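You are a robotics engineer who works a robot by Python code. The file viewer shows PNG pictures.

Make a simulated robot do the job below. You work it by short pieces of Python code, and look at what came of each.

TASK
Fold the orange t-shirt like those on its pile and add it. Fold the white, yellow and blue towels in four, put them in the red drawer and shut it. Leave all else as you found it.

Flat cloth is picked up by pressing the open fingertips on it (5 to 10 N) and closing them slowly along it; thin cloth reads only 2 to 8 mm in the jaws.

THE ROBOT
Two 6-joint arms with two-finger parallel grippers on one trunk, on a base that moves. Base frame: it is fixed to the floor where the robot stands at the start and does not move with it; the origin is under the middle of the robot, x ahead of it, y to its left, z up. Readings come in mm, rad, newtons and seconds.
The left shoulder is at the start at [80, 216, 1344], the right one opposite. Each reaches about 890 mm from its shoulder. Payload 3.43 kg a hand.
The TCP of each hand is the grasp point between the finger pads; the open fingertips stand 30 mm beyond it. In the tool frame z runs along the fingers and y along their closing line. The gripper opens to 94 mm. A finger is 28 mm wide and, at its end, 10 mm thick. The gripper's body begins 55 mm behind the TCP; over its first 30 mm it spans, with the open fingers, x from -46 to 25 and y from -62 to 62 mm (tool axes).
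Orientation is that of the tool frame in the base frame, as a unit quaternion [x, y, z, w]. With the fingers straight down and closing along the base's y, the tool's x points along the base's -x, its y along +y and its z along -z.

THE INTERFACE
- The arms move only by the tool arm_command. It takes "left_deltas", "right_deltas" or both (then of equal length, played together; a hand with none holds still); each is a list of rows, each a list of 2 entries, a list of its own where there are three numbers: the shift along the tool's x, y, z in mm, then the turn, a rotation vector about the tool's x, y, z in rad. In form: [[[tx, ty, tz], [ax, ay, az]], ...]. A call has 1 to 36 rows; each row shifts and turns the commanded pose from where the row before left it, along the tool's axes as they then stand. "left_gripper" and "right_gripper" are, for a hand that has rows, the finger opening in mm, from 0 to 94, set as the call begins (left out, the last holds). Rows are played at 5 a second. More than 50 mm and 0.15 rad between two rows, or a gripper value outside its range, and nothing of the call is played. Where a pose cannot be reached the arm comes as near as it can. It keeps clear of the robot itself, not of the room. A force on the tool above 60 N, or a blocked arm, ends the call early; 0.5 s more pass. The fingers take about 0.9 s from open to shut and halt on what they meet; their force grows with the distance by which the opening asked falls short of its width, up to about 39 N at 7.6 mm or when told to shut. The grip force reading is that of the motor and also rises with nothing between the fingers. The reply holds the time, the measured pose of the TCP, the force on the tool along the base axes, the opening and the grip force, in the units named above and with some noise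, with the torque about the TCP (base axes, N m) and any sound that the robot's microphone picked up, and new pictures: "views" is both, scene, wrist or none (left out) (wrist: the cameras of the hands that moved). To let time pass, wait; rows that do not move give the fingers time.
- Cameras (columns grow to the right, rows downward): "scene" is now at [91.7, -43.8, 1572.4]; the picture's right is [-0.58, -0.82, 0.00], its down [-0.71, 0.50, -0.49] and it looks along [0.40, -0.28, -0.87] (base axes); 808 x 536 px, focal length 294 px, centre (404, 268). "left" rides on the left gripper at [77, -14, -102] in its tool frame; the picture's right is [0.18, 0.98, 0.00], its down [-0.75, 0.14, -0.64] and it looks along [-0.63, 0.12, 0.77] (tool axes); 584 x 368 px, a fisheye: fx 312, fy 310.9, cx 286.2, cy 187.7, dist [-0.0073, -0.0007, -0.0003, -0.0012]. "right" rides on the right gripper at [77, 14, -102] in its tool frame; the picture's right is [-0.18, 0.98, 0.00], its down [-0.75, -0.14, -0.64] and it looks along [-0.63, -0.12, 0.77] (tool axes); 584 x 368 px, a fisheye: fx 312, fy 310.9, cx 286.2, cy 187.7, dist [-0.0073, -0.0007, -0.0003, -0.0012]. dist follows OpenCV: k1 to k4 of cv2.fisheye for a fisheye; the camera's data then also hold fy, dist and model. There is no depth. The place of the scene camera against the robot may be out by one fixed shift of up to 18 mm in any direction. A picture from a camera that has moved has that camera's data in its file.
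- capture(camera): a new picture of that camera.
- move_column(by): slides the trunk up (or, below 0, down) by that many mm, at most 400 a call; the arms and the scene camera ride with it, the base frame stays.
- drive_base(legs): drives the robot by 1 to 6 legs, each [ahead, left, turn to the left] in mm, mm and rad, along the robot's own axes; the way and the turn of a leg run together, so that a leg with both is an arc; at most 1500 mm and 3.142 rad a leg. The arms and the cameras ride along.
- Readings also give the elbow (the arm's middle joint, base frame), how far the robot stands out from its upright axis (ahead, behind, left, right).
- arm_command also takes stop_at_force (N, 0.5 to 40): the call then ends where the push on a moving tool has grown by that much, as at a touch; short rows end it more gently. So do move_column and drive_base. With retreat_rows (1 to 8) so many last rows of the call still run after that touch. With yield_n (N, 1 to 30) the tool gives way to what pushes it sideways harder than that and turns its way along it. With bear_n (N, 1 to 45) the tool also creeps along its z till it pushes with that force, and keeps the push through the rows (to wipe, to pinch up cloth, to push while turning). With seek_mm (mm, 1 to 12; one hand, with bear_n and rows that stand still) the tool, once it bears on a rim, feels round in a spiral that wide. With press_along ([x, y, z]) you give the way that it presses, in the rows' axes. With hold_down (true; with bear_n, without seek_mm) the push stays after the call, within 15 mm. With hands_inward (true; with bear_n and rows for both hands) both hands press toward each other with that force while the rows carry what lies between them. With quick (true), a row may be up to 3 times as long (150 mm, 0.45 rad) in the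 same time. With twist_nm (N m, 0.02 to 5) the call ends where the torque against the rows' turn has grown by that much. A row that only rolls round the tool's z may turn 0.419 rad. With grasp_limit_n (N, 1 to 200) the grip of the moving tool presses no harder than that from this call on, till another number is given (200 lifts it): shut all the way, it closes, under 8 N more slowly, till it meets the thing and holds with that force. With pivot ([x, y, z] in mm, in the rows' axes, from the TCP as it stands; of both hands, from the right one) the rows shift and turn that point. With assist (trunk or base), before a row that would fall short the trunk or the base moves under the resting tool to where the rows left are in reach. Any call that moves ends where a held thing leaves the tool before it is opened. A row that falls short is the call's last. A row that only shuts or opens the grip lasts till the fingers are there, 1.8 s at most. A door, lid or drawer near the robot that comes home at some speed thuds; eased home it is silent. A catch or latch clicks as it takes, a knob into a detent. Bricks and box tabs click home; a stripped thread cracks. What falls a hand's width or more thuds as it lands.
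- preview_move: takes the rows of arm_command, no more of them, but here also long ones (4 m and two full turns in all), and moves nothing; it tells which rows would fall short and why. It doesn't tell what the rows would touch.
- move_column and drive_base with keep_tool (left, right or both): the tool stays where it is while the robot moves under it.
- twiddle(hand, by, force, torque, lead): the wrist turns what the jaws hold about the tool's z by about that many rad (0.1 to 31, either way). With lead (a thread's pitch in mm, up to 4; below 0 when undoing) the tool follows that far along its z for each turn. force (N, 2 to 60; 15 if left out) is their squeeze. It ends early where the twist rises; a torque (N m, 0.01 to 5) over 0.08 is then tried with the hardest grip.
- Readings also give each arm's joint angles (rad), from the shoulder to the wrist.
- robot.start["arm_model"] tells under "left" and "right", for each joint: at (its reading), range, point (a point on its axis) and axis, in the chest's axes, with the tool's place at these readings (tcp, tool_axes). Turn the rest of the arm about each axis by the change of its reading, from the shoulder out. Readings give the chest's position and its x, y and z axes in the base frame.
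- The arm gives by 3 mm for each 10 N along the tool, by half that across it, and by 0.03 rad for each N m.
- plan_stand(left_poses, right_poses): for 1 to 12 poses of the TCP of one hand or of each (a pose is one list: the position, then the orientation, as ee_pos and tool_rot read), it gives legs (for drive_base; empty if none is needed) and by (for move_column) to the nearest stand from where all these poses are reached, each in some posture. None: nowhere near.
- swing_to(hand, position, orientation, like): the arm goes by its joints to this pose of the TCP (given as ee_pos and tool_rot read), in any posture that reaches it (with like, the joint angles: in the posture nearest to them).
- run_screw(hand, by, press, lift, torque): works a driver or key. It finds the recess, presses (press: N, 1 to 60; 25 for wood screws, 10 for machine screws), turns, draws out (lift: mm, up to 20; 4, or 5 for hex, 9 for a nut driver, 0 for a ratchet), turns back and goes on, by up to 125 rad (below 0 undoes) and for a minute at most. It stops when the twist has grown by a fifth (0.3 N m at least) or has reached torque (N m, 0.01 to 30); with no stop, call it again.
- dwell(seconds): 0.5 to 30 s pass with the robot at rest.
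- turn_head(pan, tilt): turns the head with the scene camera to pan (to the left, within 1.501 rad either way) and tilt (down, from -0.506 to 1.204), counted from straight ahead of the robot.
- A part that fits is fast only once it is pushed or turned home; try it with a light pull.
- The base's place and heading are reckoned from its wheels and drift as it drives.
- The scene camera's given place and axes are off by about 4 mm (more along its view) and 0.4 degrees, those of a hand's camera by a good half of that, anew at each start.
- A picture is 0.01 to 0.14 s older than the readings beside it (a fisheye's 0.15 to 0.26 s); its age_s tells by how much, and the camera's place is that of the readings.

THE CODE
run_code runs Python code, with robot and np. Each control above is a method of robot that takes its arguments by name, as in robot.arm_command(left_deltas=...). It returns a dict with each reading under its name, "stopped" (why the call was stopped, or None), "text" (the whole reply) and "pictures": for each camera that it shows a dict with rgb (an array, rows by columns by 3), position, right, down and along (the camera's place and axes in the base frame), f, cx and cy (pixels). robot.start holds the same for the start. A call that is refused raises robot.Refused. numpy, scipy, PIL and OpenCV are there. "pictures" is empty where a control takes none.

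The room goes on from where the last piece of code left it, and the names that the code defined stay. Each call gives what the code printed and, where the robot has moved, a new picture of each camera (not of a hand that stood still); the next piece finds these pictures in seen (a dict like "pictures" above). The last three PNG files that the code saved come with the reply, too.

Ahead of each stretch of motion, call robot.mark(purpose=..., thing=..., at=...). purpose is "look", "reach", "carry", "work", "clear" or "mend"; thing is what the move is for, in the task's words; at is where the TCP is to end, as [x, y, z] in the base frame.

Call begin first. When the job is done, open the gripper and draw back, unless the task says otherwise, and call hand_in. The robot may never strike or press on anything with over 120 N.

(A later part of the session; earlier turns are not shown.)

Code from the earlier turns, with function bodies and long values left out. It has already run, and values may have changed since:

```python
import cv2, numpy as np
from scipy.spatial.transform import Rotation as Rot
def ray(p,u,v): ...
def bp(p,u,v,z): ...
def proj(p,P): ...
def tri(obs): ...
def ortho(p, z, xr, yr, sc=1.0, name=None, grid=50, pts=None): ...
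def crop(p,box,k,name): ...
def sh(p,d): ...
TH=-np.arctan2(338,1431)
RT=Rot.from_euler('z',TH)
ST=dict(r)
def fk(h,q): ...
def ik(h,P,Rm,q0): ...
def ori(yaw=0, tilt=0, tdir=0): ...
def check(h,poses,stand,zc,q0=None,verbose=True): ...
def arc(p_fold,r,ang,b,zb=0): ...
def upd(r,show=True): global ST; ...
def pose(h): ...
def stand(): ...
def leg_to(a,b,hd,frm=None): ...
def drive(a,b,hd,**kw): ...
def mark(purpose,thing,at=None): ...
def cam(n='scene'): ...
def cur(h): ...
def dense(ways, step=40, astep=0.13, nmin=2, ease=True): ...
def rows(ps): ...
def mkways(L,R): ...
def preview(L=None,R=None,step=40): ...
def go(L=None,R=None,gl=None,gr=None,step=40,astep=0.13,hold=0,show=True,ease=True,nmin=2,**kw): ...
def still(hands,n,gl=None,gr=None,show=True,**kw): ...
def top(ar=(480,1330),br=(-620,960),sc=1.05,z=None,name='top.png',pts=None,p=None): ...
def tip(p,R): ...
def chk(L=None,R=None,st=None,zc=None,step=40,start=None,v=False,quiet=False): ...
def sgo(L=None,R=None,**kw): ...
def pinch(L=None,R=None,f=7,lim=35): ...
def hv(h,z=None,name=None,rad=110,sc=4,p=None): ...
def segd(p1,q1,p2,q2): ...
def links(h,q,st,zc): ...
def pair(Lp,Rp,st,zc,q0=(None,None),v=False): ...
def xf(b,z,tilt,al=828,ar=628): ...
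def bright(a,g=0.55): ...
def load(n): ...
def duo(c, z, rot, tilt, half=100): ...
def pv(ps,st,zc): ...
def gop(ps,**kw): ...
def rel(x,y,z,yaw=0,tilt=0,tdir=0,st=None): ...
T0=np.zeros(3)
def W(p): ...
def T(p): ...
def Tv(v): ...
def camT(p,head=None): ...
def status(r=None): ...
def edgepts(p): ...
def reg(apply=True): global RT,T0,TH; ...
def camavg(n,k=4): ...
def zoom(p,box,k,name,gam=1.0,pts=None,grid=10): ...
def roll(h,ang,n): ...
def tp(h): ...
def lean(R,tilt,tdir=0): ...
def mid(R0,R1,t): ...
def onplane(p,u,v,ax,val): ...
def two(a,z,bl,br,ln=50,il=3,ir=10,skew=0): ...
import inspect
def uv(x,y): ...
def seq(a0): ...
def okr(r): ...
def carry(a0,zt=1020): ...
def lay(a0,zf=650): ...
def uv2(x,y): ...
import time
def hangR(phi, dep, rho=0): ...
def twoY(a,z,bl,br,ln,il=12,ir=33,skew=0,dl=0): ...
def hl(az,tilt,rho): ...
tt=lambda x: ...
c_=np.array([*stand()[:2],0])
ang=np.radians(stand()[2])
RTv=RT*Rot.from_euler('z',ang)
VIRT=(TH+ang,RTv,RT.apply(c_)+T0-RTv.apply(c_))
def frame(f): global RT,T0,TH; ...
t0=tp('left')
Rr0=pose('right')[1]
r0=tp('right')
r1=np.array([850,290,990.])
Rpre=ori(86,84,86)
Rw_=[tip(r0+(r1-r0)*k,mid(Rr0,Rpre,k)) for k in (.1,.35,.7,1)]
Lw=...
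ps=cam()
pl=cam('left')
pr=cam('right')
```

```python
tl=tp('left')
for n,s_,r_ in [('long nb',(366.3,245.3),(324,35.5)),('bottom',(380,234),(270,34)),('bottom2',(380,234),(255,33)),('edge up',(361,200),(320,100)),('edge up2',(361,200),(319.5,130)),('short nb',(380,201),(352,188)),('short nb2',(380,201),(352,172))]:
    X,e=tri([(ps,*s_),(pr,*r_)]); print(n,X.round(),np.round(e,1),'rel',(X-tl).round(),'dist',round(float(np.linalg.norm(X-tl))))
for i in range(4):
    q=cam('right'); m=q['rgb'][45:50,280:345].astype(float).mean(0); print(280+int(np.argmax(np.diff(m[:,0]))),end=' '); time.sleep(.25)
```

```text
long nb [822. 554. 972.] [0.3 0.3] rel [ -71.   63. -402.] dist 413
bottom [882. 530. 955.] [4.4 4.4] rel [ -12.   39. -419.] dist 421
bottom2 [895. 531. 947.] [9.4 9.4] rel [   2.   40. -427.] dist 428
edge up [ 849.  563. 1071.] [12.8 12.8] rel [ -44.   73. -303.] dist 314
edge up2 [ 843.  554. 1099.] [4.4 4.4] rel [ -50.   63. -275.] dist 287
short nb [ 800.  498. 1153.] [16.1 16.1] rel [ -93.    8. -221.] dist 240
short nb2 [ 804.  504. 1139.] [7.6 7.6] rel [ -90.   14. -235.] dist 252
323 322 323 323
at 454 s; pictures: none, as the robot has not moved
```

```python
Lw=[tip((905,525,1374),hangR(5,11,0)),tip((918,560,1374),hangR(32,11,0)),tip((930,595,1374),hangR(58,11,0))]
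cpred=np.array([930,595,1374])+Rot.from_euler('z',80,degrees=True).apply([-71,63,-402]); u=np.array([np.cos(np.radians(60)),np.sin(np.radians(60)),0]); print(cpred)
Rw_=[tip((840,320,988),ori(78,83,78)),tip((828,385,985),ori(69,83,69)),tip(cpred-68*u+[0,0,8],ori(60,83,60))]
d=dense(mkways(Lw,Rw_),40); o=pair(d['left'],d['right'],stand(),1282,q0=(ST['left_joint angles'],ST['right_joint angles'])); print(o[:,:3].round().T)
pair([Lw[-1]],[tip(cpred+33*u+[0,0,5],ori(60,84,60))],stand(),1282,v=True)
assert o[:,2].min()>50
mark('reach','blue towel',cpred)
okr(sgo(Lw,Rw_,gr=56,astep=0.10))
time.sleep(3)
```

```text
[855.6 536.  972. ]
[[  0.   0.   0.   0.   0.   0.   0.   0.   0.   0.   0.   0.   0.]
 [  0.   0.   0.   0.   0.   0.   0.   0.   0.   0.   0.   0.   0.]
 [281. 271. 251. 231. 213. 196. 176. 150. 126. 105.  87.  75.  72.]]
 err 0 0 clear 88 [-0.46  1.07  1.67 -1.41 -1.71 -1.17] [-0.42  0.22  1.68  1.02 -0.75 -0.95] elb [ 667.  469. 1141.] [470. 234. 936.]
12 rows: every row is in reach
  l [ 914.1  570.4 1379.5] tip [ 929.8  595.3 1373.8] z-ax [ 0.52  0.83 -0.19] F [ 2.4  0.5 -1. ] open 4.2 gf 32.6
  r [807.3 451.3 984.3] tip [822.2 477.1 980.6] z-ax [ 0.5   0.86 -0.12] F [ 1.2 -1.8  0.5] open 56.0 gf 0.0
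  t 457.2 stand [286.4 402.9   0. ] chest z 1282.3 stopped: None
  rows 15 err {'l': array([-0.3,  0.4, -0.2]), 'r': array([ 0.6, -0. ,  0.6])}
   ["left joints allow a turn about the tool's z of: [1.745, -4.189]", "right joints allow a turn about the tool's z of: [3.84, -1.92]"]
at 457 s; pictures: scene, right, left
```

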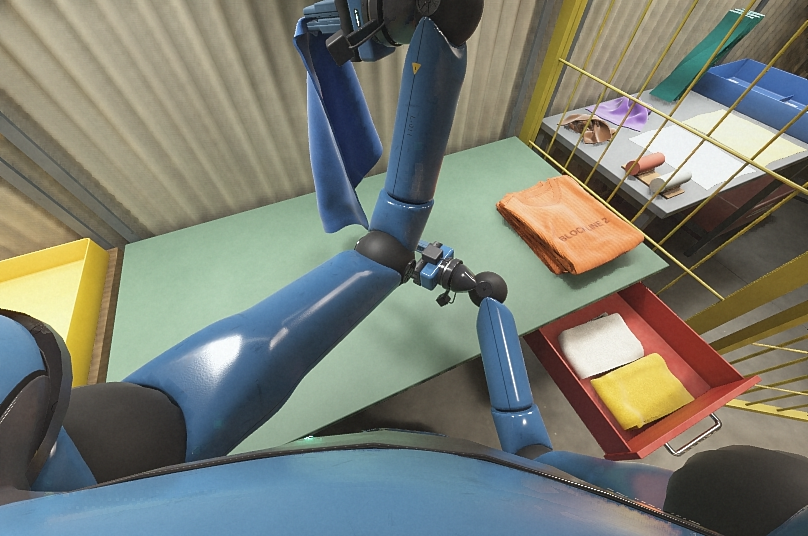

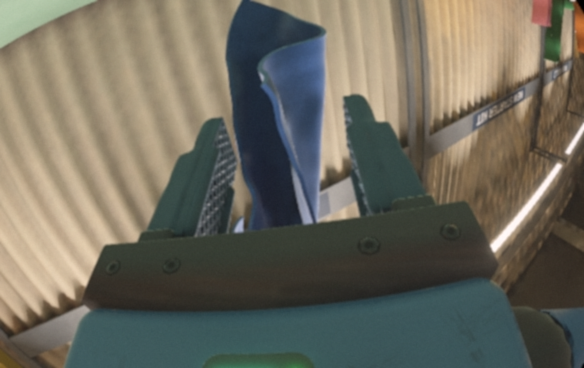

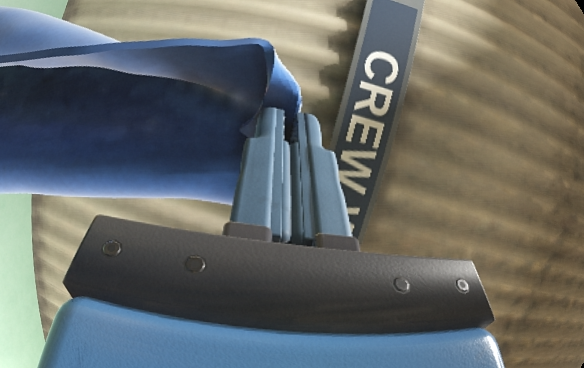

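```python
time.sleep(2.5)
ps=cam(); pl=cam('left'); pr=cam('right')
zoom(ps,(280,0,480,290),4,'z.png',gam=0.8)
zoom(pr,(150,0,430,240),4,'rz.png',gam=0.9)
zoom(pl,(0,0,300,300),3.5,'lz.png',gam=0.8)
print(proj(pr,cpred),proj(pl,cpred),proj(ps,cpred))
```

```text
[285.4  85.9] [-120.4   87.9] [375.9 235.3]
at 461 s; pictures: z.png, rz.png, lz.png
```

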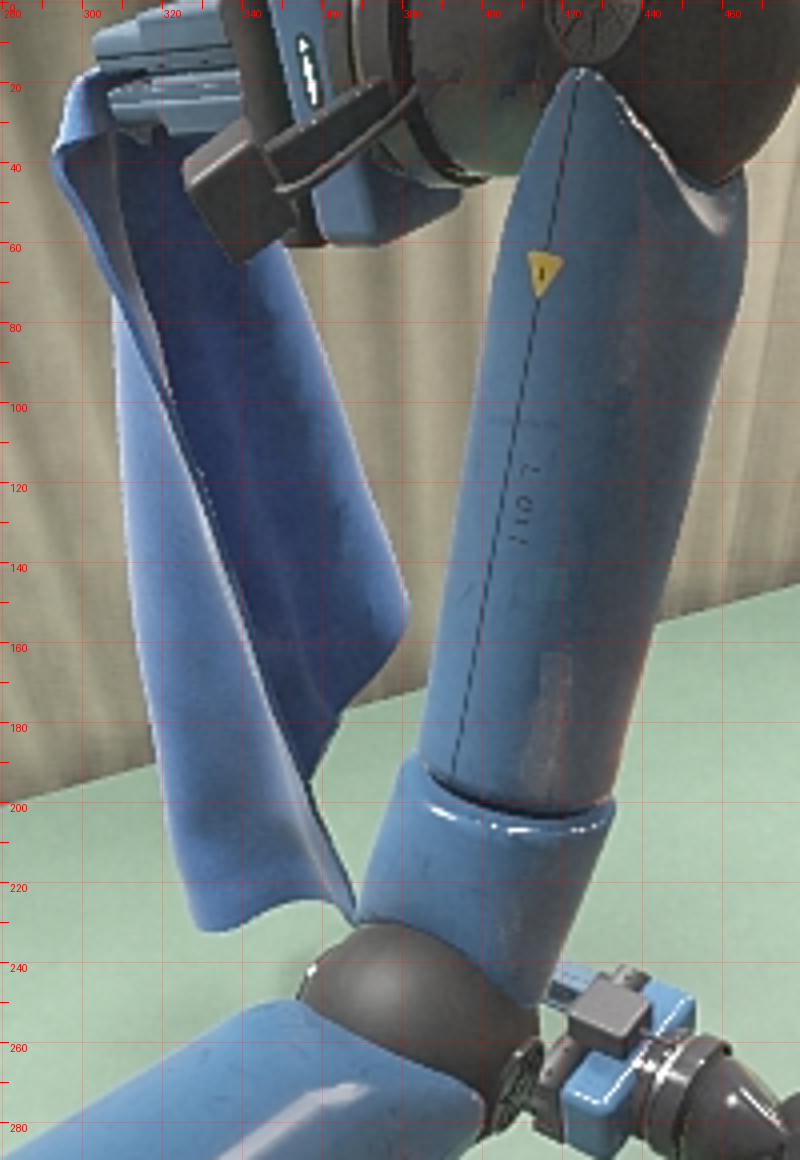

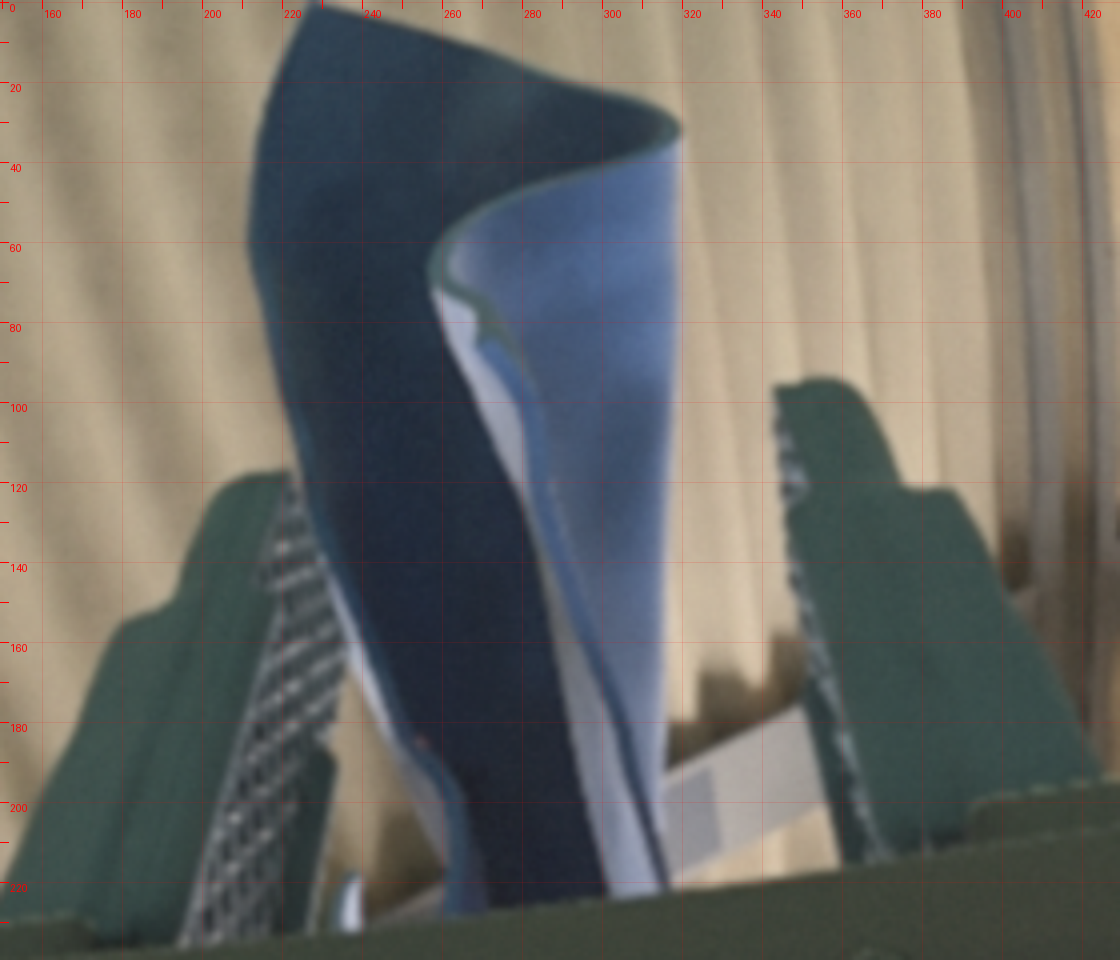

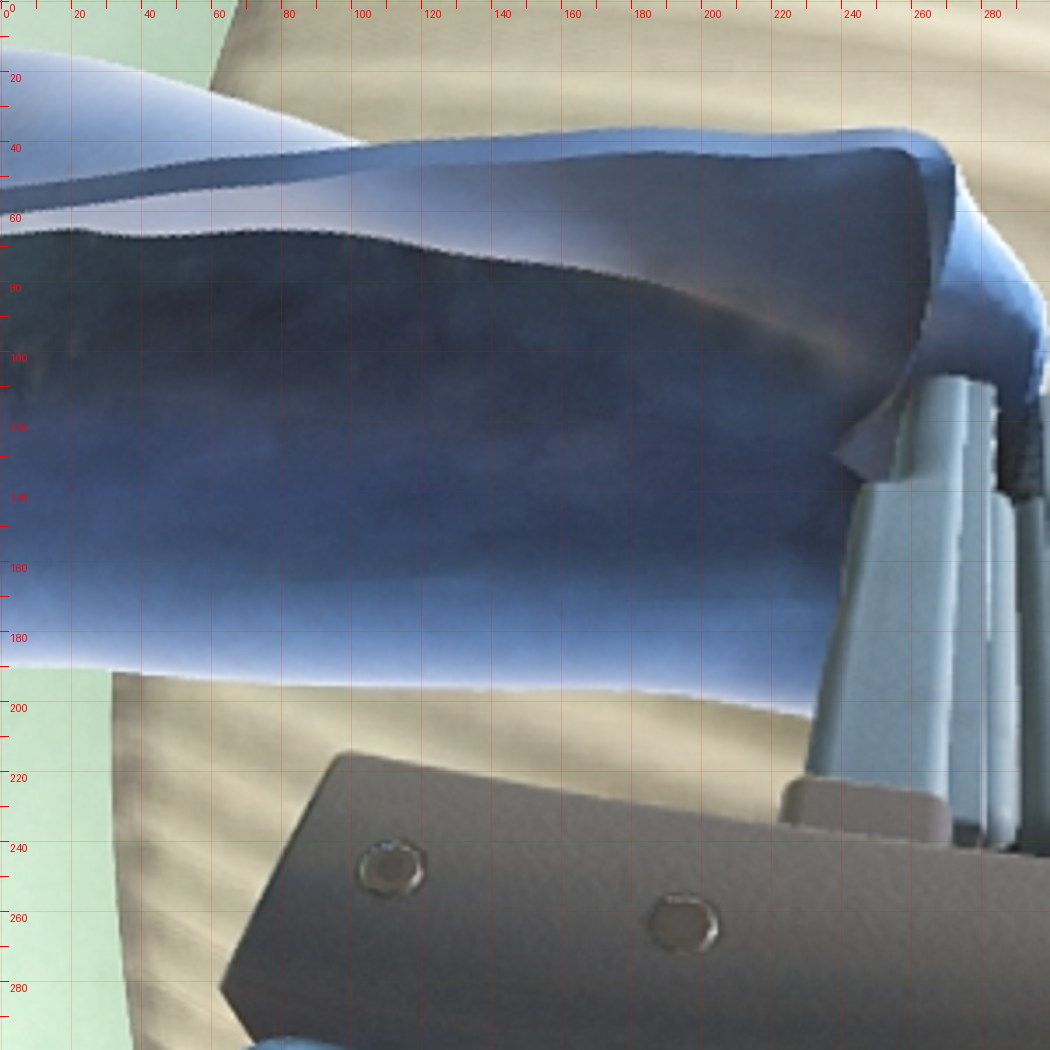

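```python
ps=cam(); pr=cam('right')
zoom(ps,(340,205,390,245),20,'z.png',gam=0.8); zoom(pr,(240,40,320,130),10,'rz.png',gam=0.7)
for s_ in [(368.5,230.5),(370,232)]:
    print(tri([(ps,*s_),(pr,271,85)]))
print('bend',tri([(ps,356,224.5),(pr,259,62)]), 'z-based',bp(pr,271,85,972))
```

```text
(array([874.5, 553.7, 972.8]), [5.290727347897867, 5.290727347897672])
(array([871.2, 549.4, 971.5]), [5.409586842859873, 5.40958684285992])
bend (array([907.1, 591.4, 959.4]), [7.980474325865595, 7.980474325865787]) z-based [870.  539.7 972. ]
at 464 s; pictures: z.png, rz.png
```

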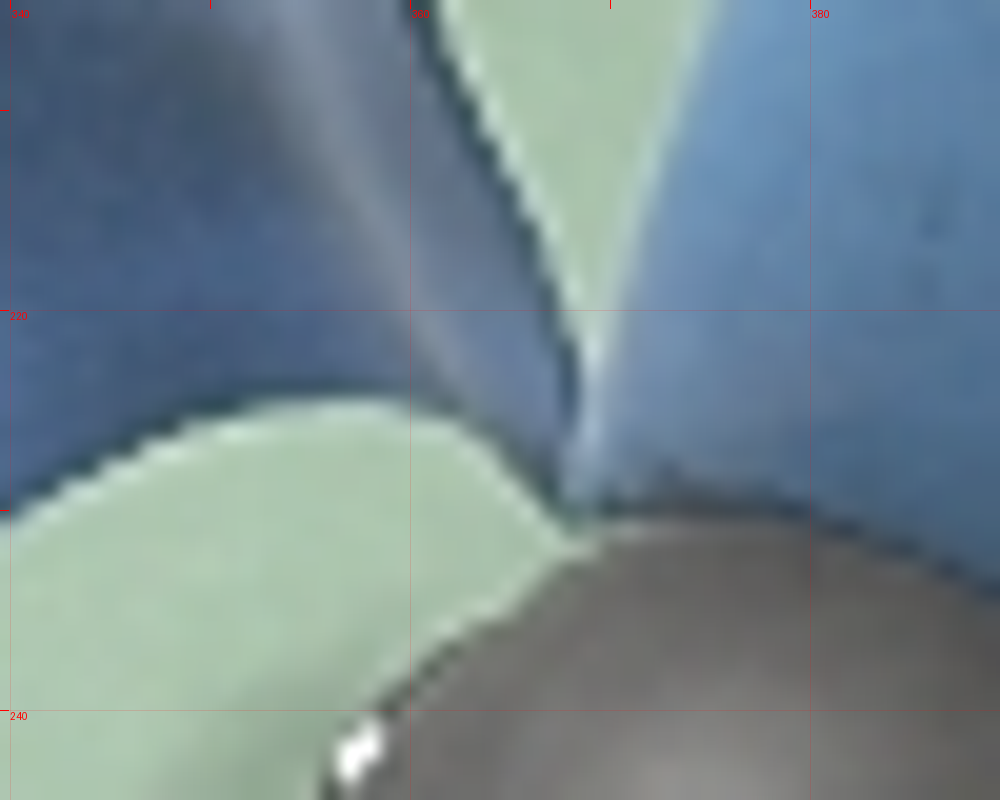

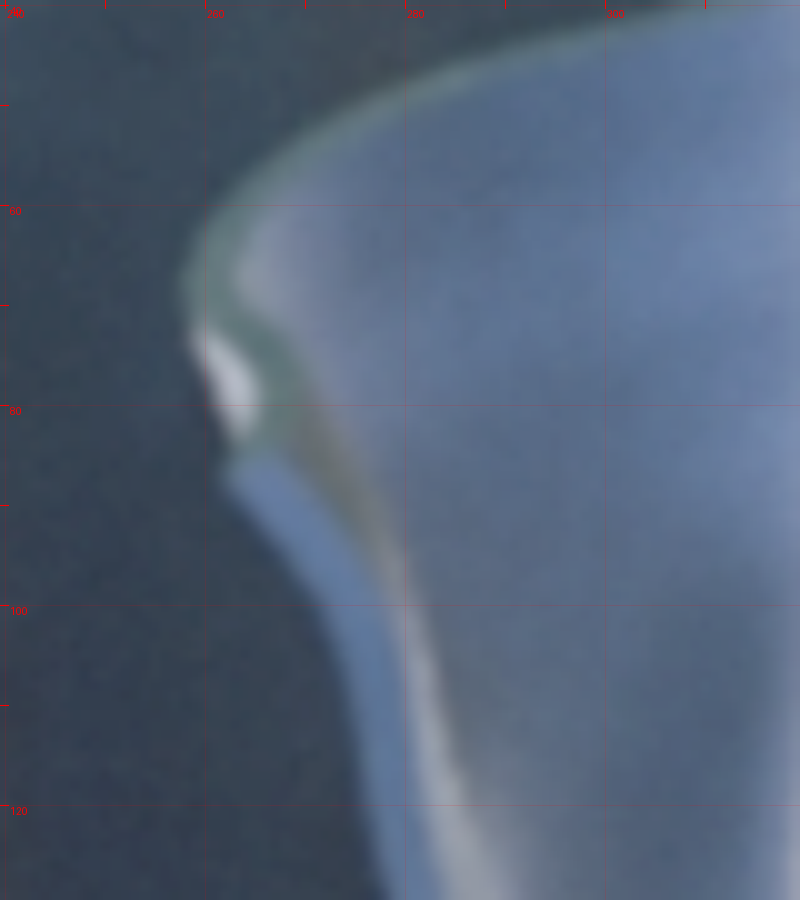

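```python
X,e=tri([(ps,370,231.5),(pr,265,86)]); print(X,e,bp(pr,265,86,972))
C=np.array([873,547,972.]); u=np.array([np.cos(np.radians(60)),np.sin(np.radians(60)),0]); Rc=ori(60,85,60)
okr(sgo(R=[tip(C-25*u+[0,0,7],Rc),tip(C+34*u+[0,0,7],Rc)],step=26))
pr=cam('right'); zoom(pr,(180,40,400,240),4,'rz.png',gam=0.7)
still(['right'],4,gr=0,grasp_limit_n=30)
```

```text
[874.8 549.  971. ] [6.912379513325932, 6.912379513326123] [874.1 537.9 972. ]
6 rows: every row is in reach
  l [ 914.1  570.4 1379.5] tip [ 929.8  595.3 1373.8] z-ax [ 0.52  0.83 -0.19] F [ 2.6 -0.6 -0.3] open 4.2 gf 32.0
  r [874.8 550.8 981.9] tip [889.8 576.6 979.4] z-ax [ 0.5   0.86 -0.08] F [ 0.9 -4.3  0.2] open 56.0 gf 0.0
  t 468.2 stand [286.4 402.9   0. ] chest z 1282.3 stopped: None
  rows 6 err {'r': array([-0.3,  0.2,  0.3])}
   ["right joints allow a turn about the tool's z of: [4.014, -1.92]"]
  l [ 914.3  570.5 1379.4] tip [ 930.   595.4 1373.7] z-ax [ 0.52  0.83 -0.19] F [ 2.5 -0.6 -0.3] open 4.2 gf 32.6
  r [875.1 550.4 982.3] tip [890.2 576.2 979.7] z-ax [ 0.5   0.86 -0.09] F [-0.  -4.6 -0.1] open 7.2 gf 29.1
  t 471.0 stand [286.4 402.9   0. ] chest z 1282.3 stopped: None
   ["right joints allow a turn about the tool's z of: [4.014, -1.92]"]
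at 471 s; pictures: scene, right, rz.png
```

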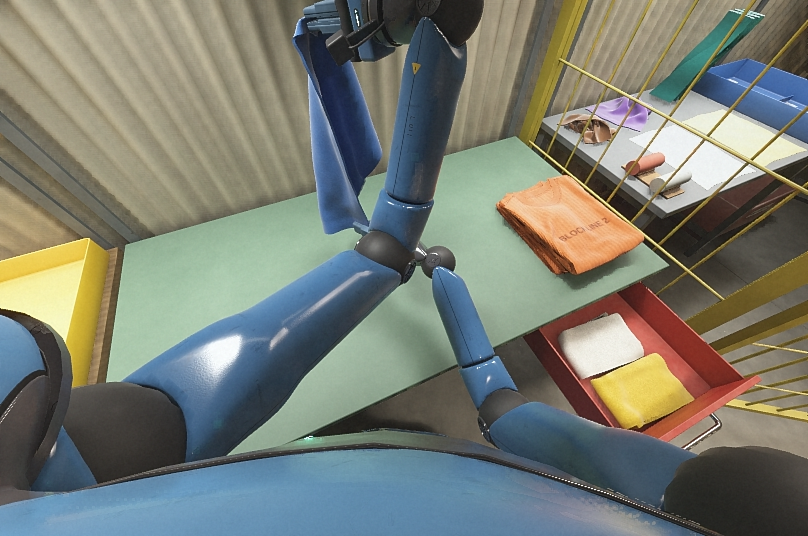

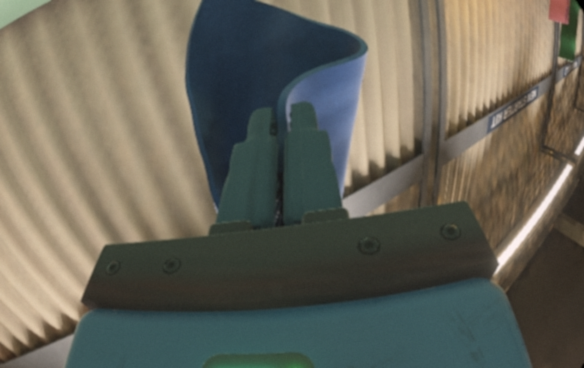

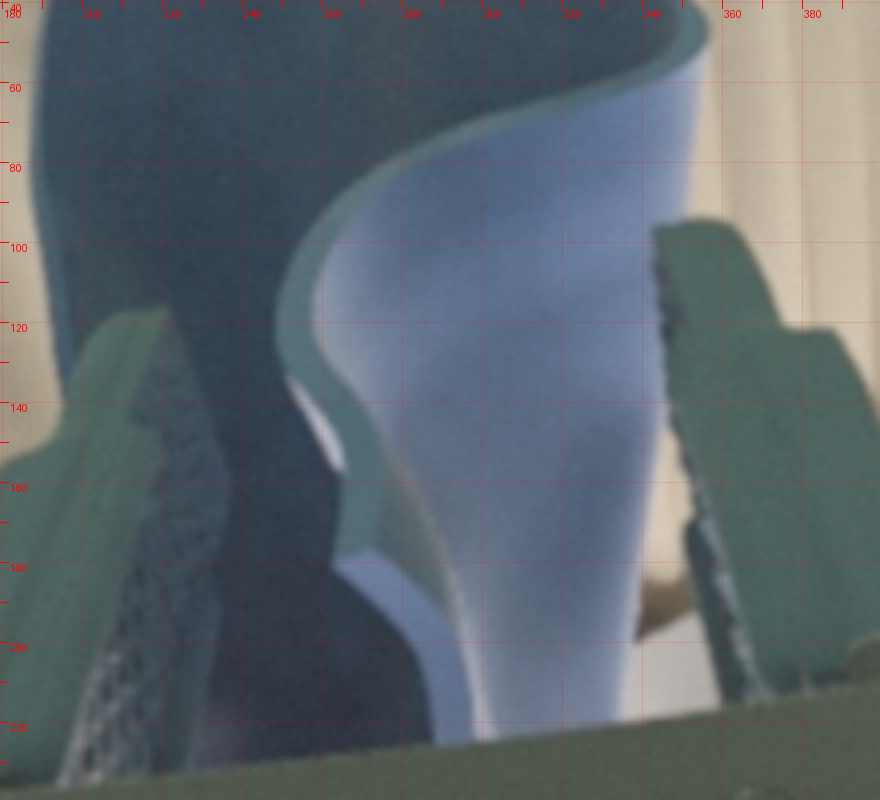

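```python
P,Rr=pose('right'); M=Rr.as_matrix()
Xc=tri([(pr,267,180),(ps,370,231.5)])[0]; d_=ray(pr,267,180); o_=np.array(pr['position']); k=(972-o_[2])/d_[2]; print('corner in tool',M.T@(o_+k*d_-tp('right')))
def twoB(a,z,bl,br,ln,il=28,ir=10,skew=0,dr=0): return tip((a+skew,bl,z),lean(ori(90,il,-90),ln)),tip((a-skew,br,z),lean(ori(90,ir,90),ln+dr))
Lf,Rf=twoB(790,1080,618,232,55)
print((hangR(-33,30,-195).inv()*Lf[1]).as_rotvec()*57.3,(hl(12,56,-85).inv()*Rf[1]).as_rotvec()*57.3)
mark('work','blue towel',(770,425,1095))
upd(robot.move_column(by=168),False)
Lw=[tip((925,600,1530),hangR(44,11,-32)),tip((905,610,1480),hangR(21,13,-75)),tip((880,616,1390),hangR(-2,16,-118)),tip((835,618,1245),hangR(-21,22,-160)),Lf]
Rw_=[tip((875,510,1155),hl(52,83,-15)),tip((855,420,1160),hl(40,79,-35)),tip((835,328,1155),hl(28,73,-55)),tip((808,258,1125),hl(18,65,-72)),Rf]
d=dense(mkways(Lw,Rw_),40); o=pair(d['left'],d['right'],stand(),1450,q0=(ST['left_joint angles'],ST['right_joint angles'])); print(o[:,:3].round().T)
print([round(float(np.linalg.norm(tt(a_)-tt(b_)))) for a_,b_ in zip(d['left'],d['right'])])
chk(Lw,Rw_); preview(Lw,Rw_)
```

```text
corner in tool [ 11.8  -3.4 -46.9]
[-0.4 -0.1 -3.2] [-0.4 -0.1  1.8]
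[[  0.   0.   0.   0.   0.   0.   0.   0.   0.   0.   0.   0.   0.   0.   0.   0.   0.   0.   0.   0.   0.   0.   0.   0.   0.   0.   0.   0.   0.]
 [  0.   0.   0.   0.   0.   0.   0.   0.   0.   0.   0.   0.   0.   0.   0.   0.   0.   0.   0.   0.   0.   0.   0.   0.   0.   0.   0.   0.   0.]
 [ 92.  91.  86.  83.  76.  72.  69.  70.  73.  81.  93. 110. 128. 150. 175. 202. 232. 261. 278. 284. 292. 299. 306. 310. 314. 315. 315. 312. 309.]]
[397, 396, 394, 391, 390, 389, 387, 384, 381, 378, 376, 375, 375, 374, 374, 374, 374, 374, 375, 376, 378, 379, 380, 380, 381, 382, 384, 385, 386]
l maxerr 0 bad [] / 26 qmin [-0.46 -0.16  1.68 -1.4  -1.82 -1.17] qmax [ 0.41  1.07  2.51  0.82 -1.38  1.03] elbow zmin 1086
r maxerr 0 bad [] / 26 qmin [-0.43 -0.27  1.59  0.18 -1.12 -1.64] qmax [-0.    0.27  2.37  1.06 -0.71 -0.99] elbow zmin 1086
28 rows: every row is in reach
at 475 s; pictures: scene, right, left
```

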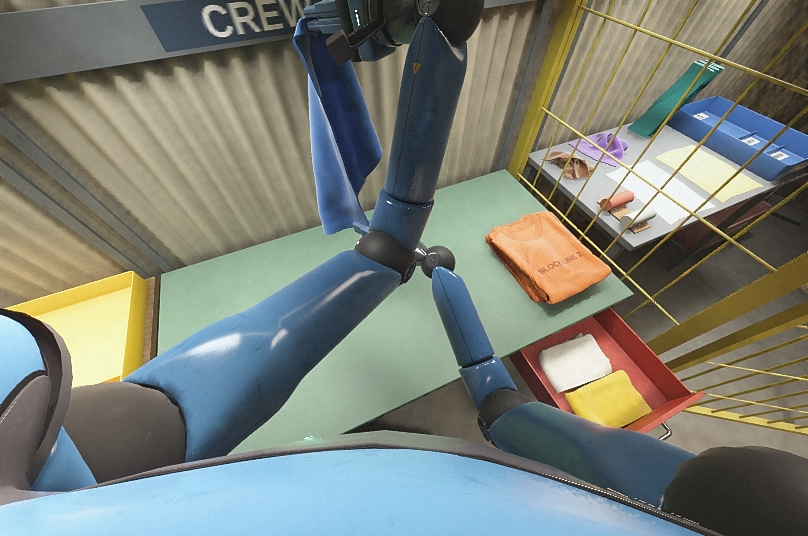

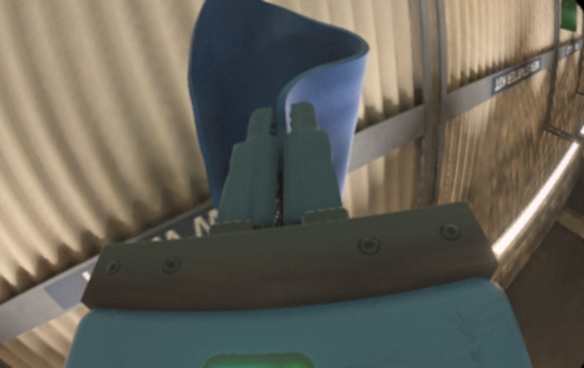

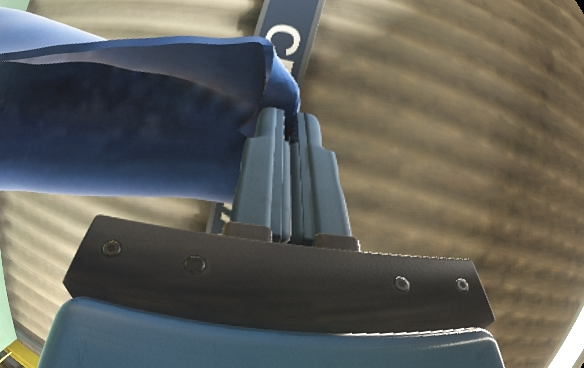

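```python
okr(go(Lw,Rw_,step=38,astep=0.125))
time.sleep(2.5)
```

```text
l [ 767.6  629.8 1096.1] tip [ 789.4  615.6 1081. ] z-ax [ 0.72 -0.47 -0.5 ] F [ 3.2 -0.5 -0.6] open 4.2 gf 32.0
  r [ 766.5  226.7 1097.2] tip [ 790.8  232.  1080.4] z-ax [ 0.81  0.18 -0.56] F [-1.4 -2.3 -0.4] open 6.6 gf 36.4
  t 481.7 stand [286.4 402.9   0. ] chest z 1449.8 stopped: None
  rows 29 err {'l': array([-0.7, -2.3,  0.9]), 'r': array([ 0.7, -0.1,  0.3])}
   ["left joints allow a turn about the tool's z of: [4.014, -1.92]", "right joints allow a turn about the tool's z of: [4.538, -1.222]"]
at 482 s; pictures: scene, right, left
```

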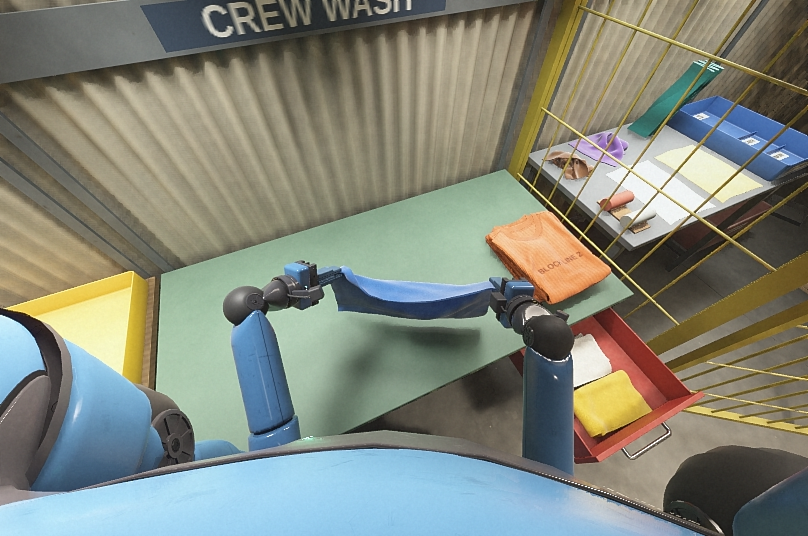

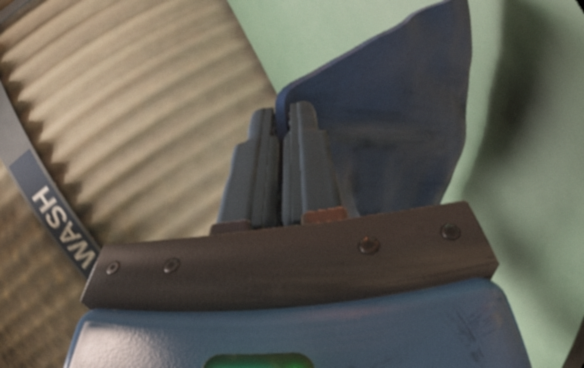

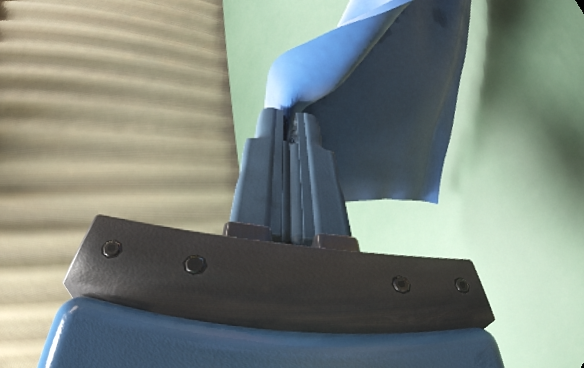

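```python
ps=camavg('scene',4); pl=camavg('left',3); pr=camavg('right',3)
zoom(ps,(320,255,520,345),7,'z.png',gam=0.8)
zoom(pr,(80,0,520,240),2.8,'rz.png',gam=0.8); zoom(pl,(120,0,584,280),2.6,'lz.png',gam=0.8)
```

```text
at 486 s; pictures: z.png, rz.png, lz.png
```

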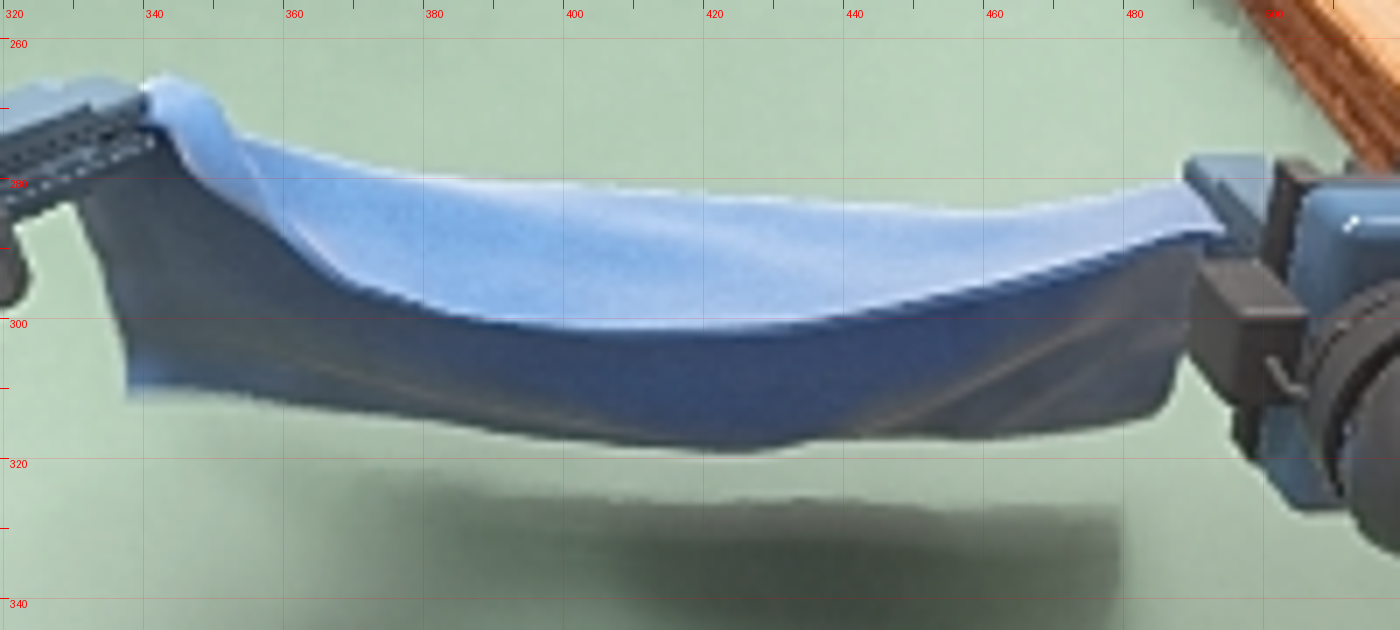

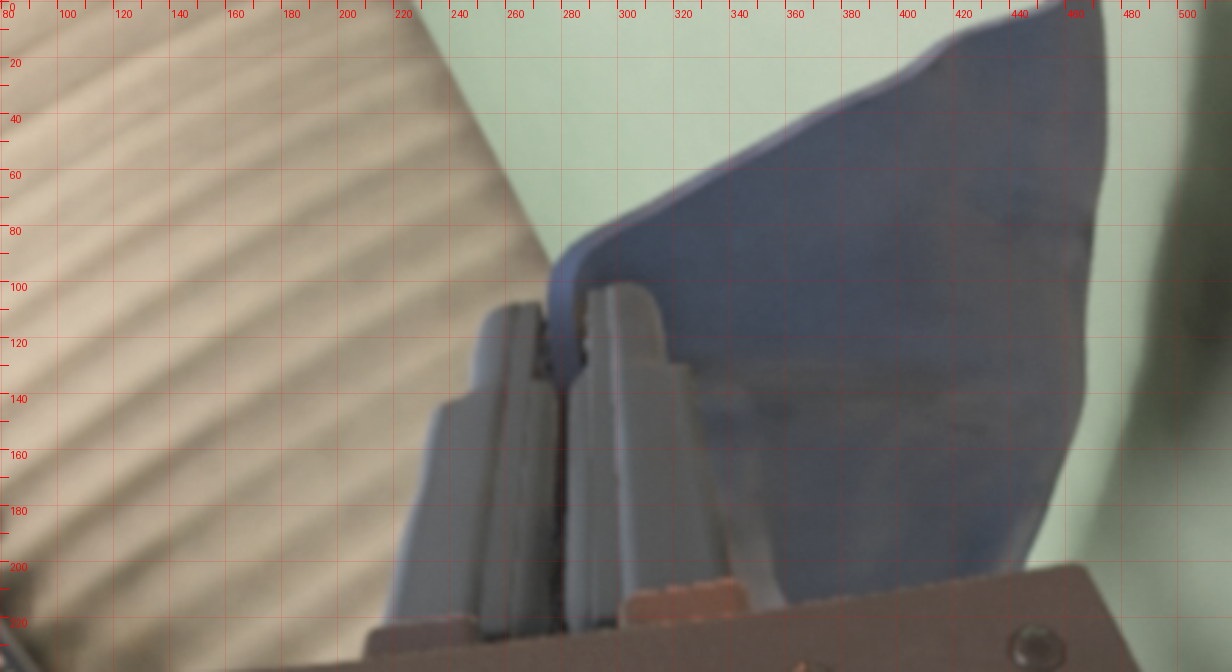

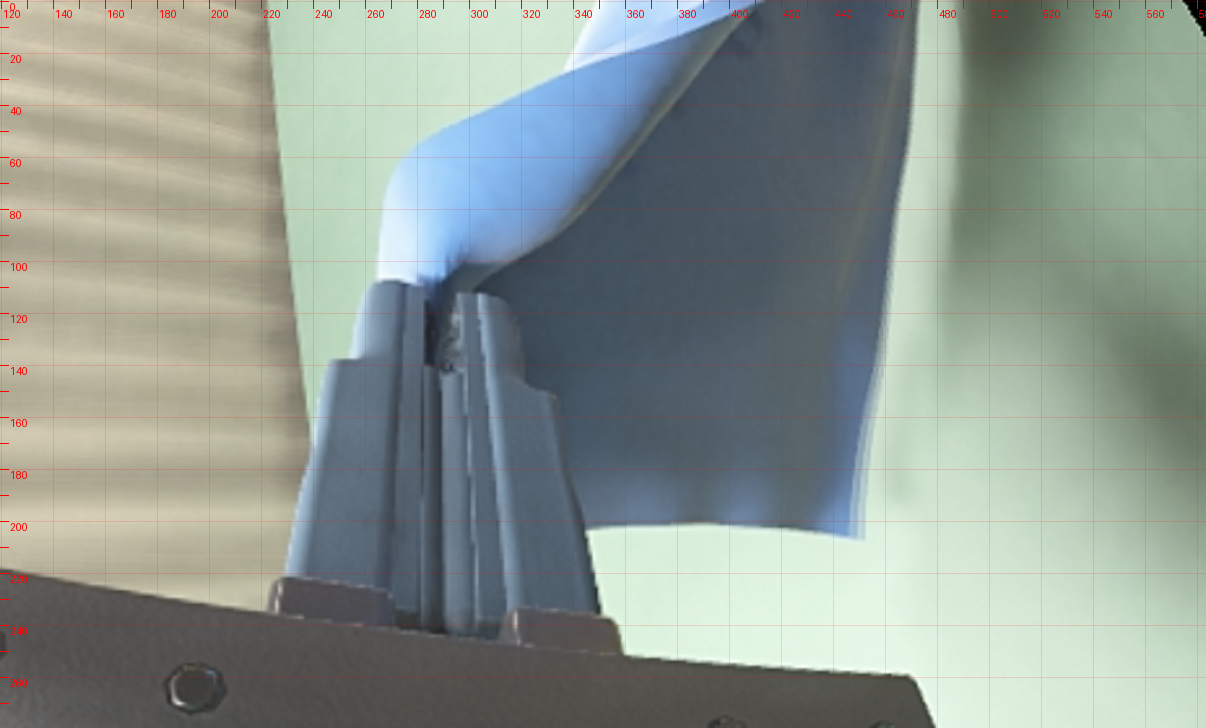

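```python
X,e=tri([(ps,337.8,311.5),(pl,449.5,206.5)]); print(X,e)
X2,e=tri([(ps,337.8,311.5),(pr,472,2)]); print(X2,e)
E=[bp(ps,u,v,X[2]) for u,v in [(337.8,311.5),(360,312),(385,315),(405,317.5),(425,319),(440,317),(465,317),(486,312.5)]]
print(np.round(E)); print('len',sum(np.linalg.norm(E[i+1]-E[i]) for i in range(len(E)-1)))
print('shadow',bp(ps,479.5,327,802))
```

```text
[759.9 652.2 901.2] [0.8280568396946382, 0.828056839694341]
[1133.6  664.1  102.3] [217.71517577195402, 217.7151757719539]
[[759. 653. 901.]
 [764. 588. 901.]
 [761. 514. 901.]
 [759. 455. 901.]
 [760. 397. 901.]
 [770. 354. 901.]
 [777. 282. 901.]
 [798. 221. 901.]]
len 437.37894536067995
shadow [796.9 219.  802. ]
at 486 s; pictures: none, as the robot has not moved
```

```python
ps_=[twoB(795,1030,618,231,53),twoB(802,990,619,231,50),twoB(830,962,619,231,47),twoB(878,928,619,231,44),twoB(914,890,619,231,43),twoB(903,862,619,231,46),twoB(882,848,619,231,49)]
o=pv(ps_,stand(),1450)
okr(gop(ps_,step=26))
p=top(ar=(680,1050),br=(120,740),sc=2,z=806)
pl=camavg('left',3); pr=camavg('right',3)
```

```text
err 0 0 clear 307 [ 0.39 -0.18  2.08  0.82 -1.29  0.95] [-0.01 -0.28  2.22  0.2  -1.01 -1.67] elb [ 341.  608. 1087.] [ 300.  187. 1092.]
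 err 0 0 clear 310 [ 0.38 -0.16  1.96  0.81 -1.25  0.92] [-0.01 -0.26  2.1   0.2  -0.97 -1.68] elb [ 348.  611. 1086.] [ 309.  187. 1090.]
 err 0 0 clear 315 [ 0.34 -0.07  1.81  0.78 -1.22  0.94] [-0.01 -0.17  1.96  0.2  -0.98 -1.68] elb [ 377.  623. 1086.] [ 343.  187. 1087.]
 err 0 0 clear 315 [ 0.29  0.08  1.57  0.75 -1.15  0.94] [-0.01 -0.02  1.72  0.21 -0.95 -1.69] elb [ 428.  637. 1092.] [ 398.  188. 1087.]
 err 0 0 clear 315 [ 0.27  0.2   1.3   0.79 -1.04  0.86] [-0.01  0.1   1.48  0.23 -0.84 -1.72] elb [ 470.  647. 1102.] [ 438.  188. 1093.]
 err 0 0 clear 315 [ 0.28  0.17  1.22  0.88 -0.95  0.71] [-0.01  0.06  1.42  0.27 -0.69 -1.78] elb [ 460.  645. 1099.] [ 424.  188. 1091.]
 err 0 0 clear 315 [ 0.3   0.11  1.23  0.96 -0.9   0.59] [-0.01 -0.01  1.42  0.31 -0.58 -1.83] elb [ 438.  641. 1094.] [ 400.  188. 1087.]
13 rows: every row is in reach
  l [863.1 633.7 866.5] tip [883.2 619.7 849.1] z-ax [ 0.67 -0.47 -0.58] F [ 1.  -0.3  0.3] open 4.2 gf 32.6
  r [859.3 224.9 867.1] tip [881.4 230.1 847.5] z-ax [ 0.74  0.17 -0.65] F [ 0.7 -1.4  0.5] open 6.6 gf 36.9
  t 488.7 stand [286.4 402.9   0. ] chest z 1449.8 stopped: None
  rows 13 err {'l': array([1.1, 0.6, 1.1]), 'r': array([-0.4, -0.9, -0.3])}
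   ["left joints allow a turn about the tool's z of: [3.491, -2.443]", "right joints allow a turn about the tool's z of: [4.712, -1.047]"]
at 490 s; pictures: scene, right, left, top.png
```

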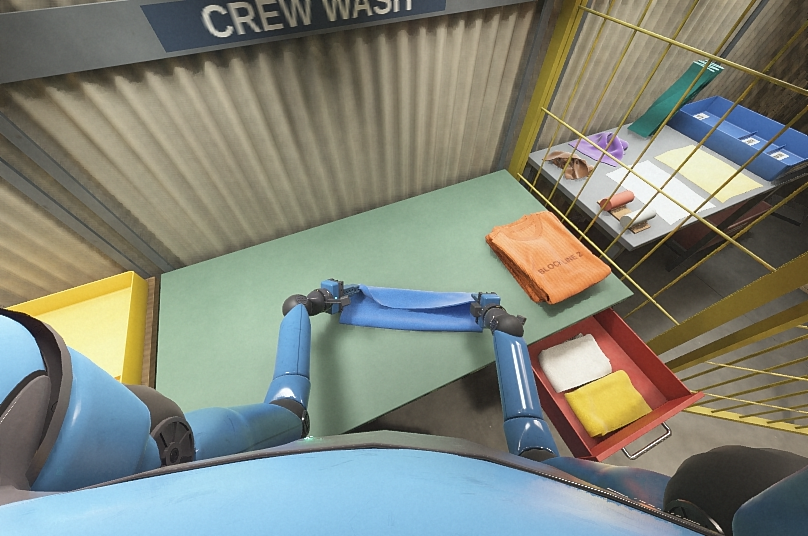

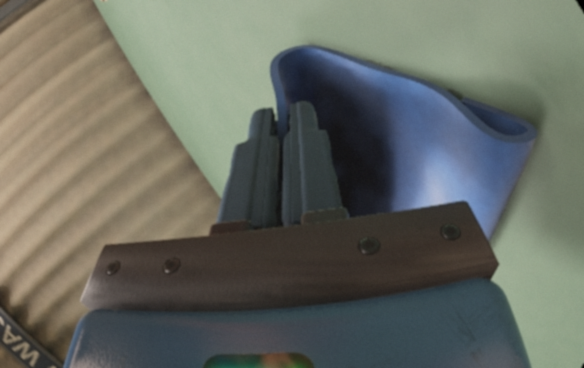

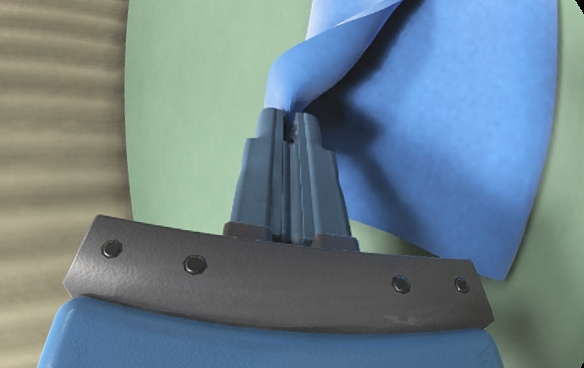

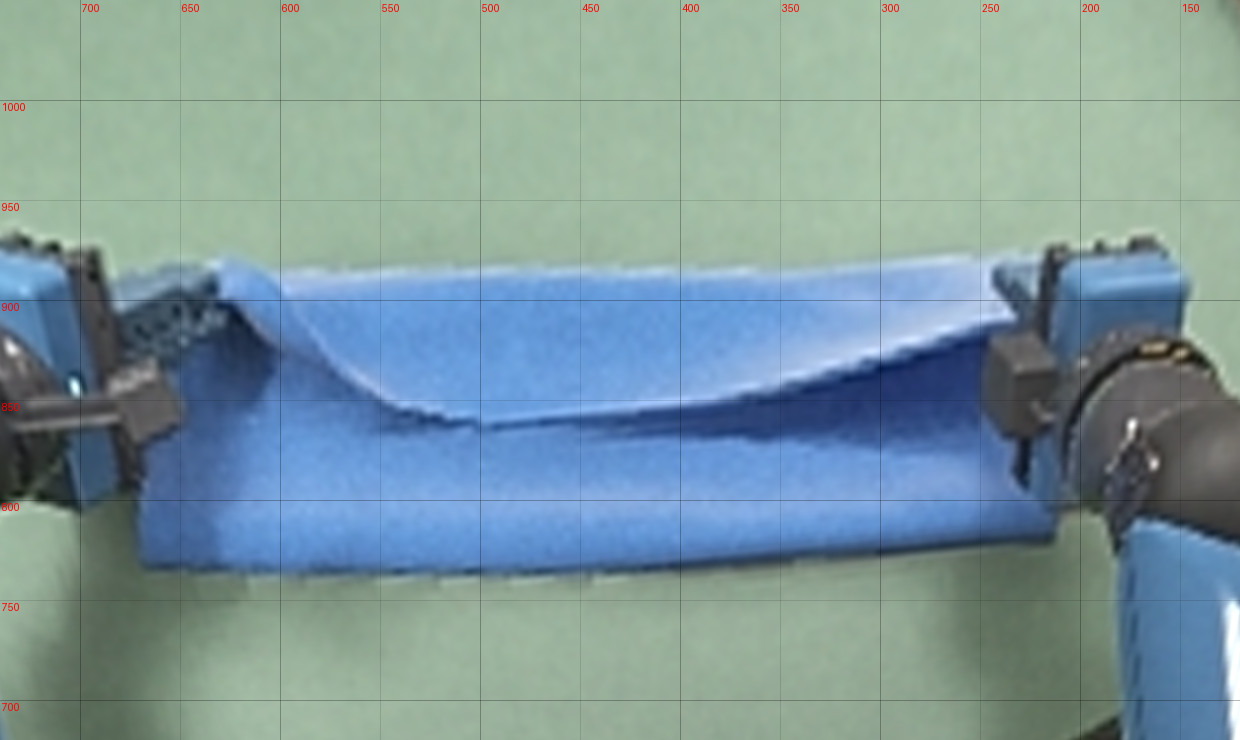

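```python
mark('mend','blue towel',(765,425,1080))
ps_=[twoB(880,905,620,231,47),twoB(845,985,622,230,48),twoB(800,1045,624,229,51),twoB(785,1066,624,229,53)]
okr(gop(ps_,step=32))
time.sleep(2)
ps=camavg('scene',3); pl=camavg('left',3); pr=camavg('right',3)
zoom(ps,(320,255,520,345),7,'z.png',gam=0.8)
zoom(pr,(80,0,584,240),2.4,'rz.png',gam=0.8); zoom(pl,(120,0,584,280),2.6,'lz.png',gam=0.8)
```

```text
9 rows: every row is in reach
  l [ 762.8  638.3 1081. ] tip [ 783.9  624.1 1065.1] z-ax [ 0.7  -0.47 -0.53] F [ 4.  -2.9 -0.8] open 4.2 gf 32.2
  r [ 759.6  224.4 1083. ] tip [ 783.3  229.7 1065.3] z-ax [ 0.79  0.17 -0.59] F [-1.8 -0.7  0.5] open 6.6 gf 36.7
  t 492.0 stand [286.4 402.9   0. ] chest z 1449.7 stopped: None
  rows 9 err {'l': array([-1. ,  0.2, -0.9]), 'r': array([-1.8,  0.7, -0.8])}
   ["left joints allow a turn about the tool's z of: [4.014, -1.92]", "right joints allow a turn about the tool's z of: [4.538, -1.222]"]
at 495 s; pictures: scene, right, left, z.png, rz.png, lz.png
```

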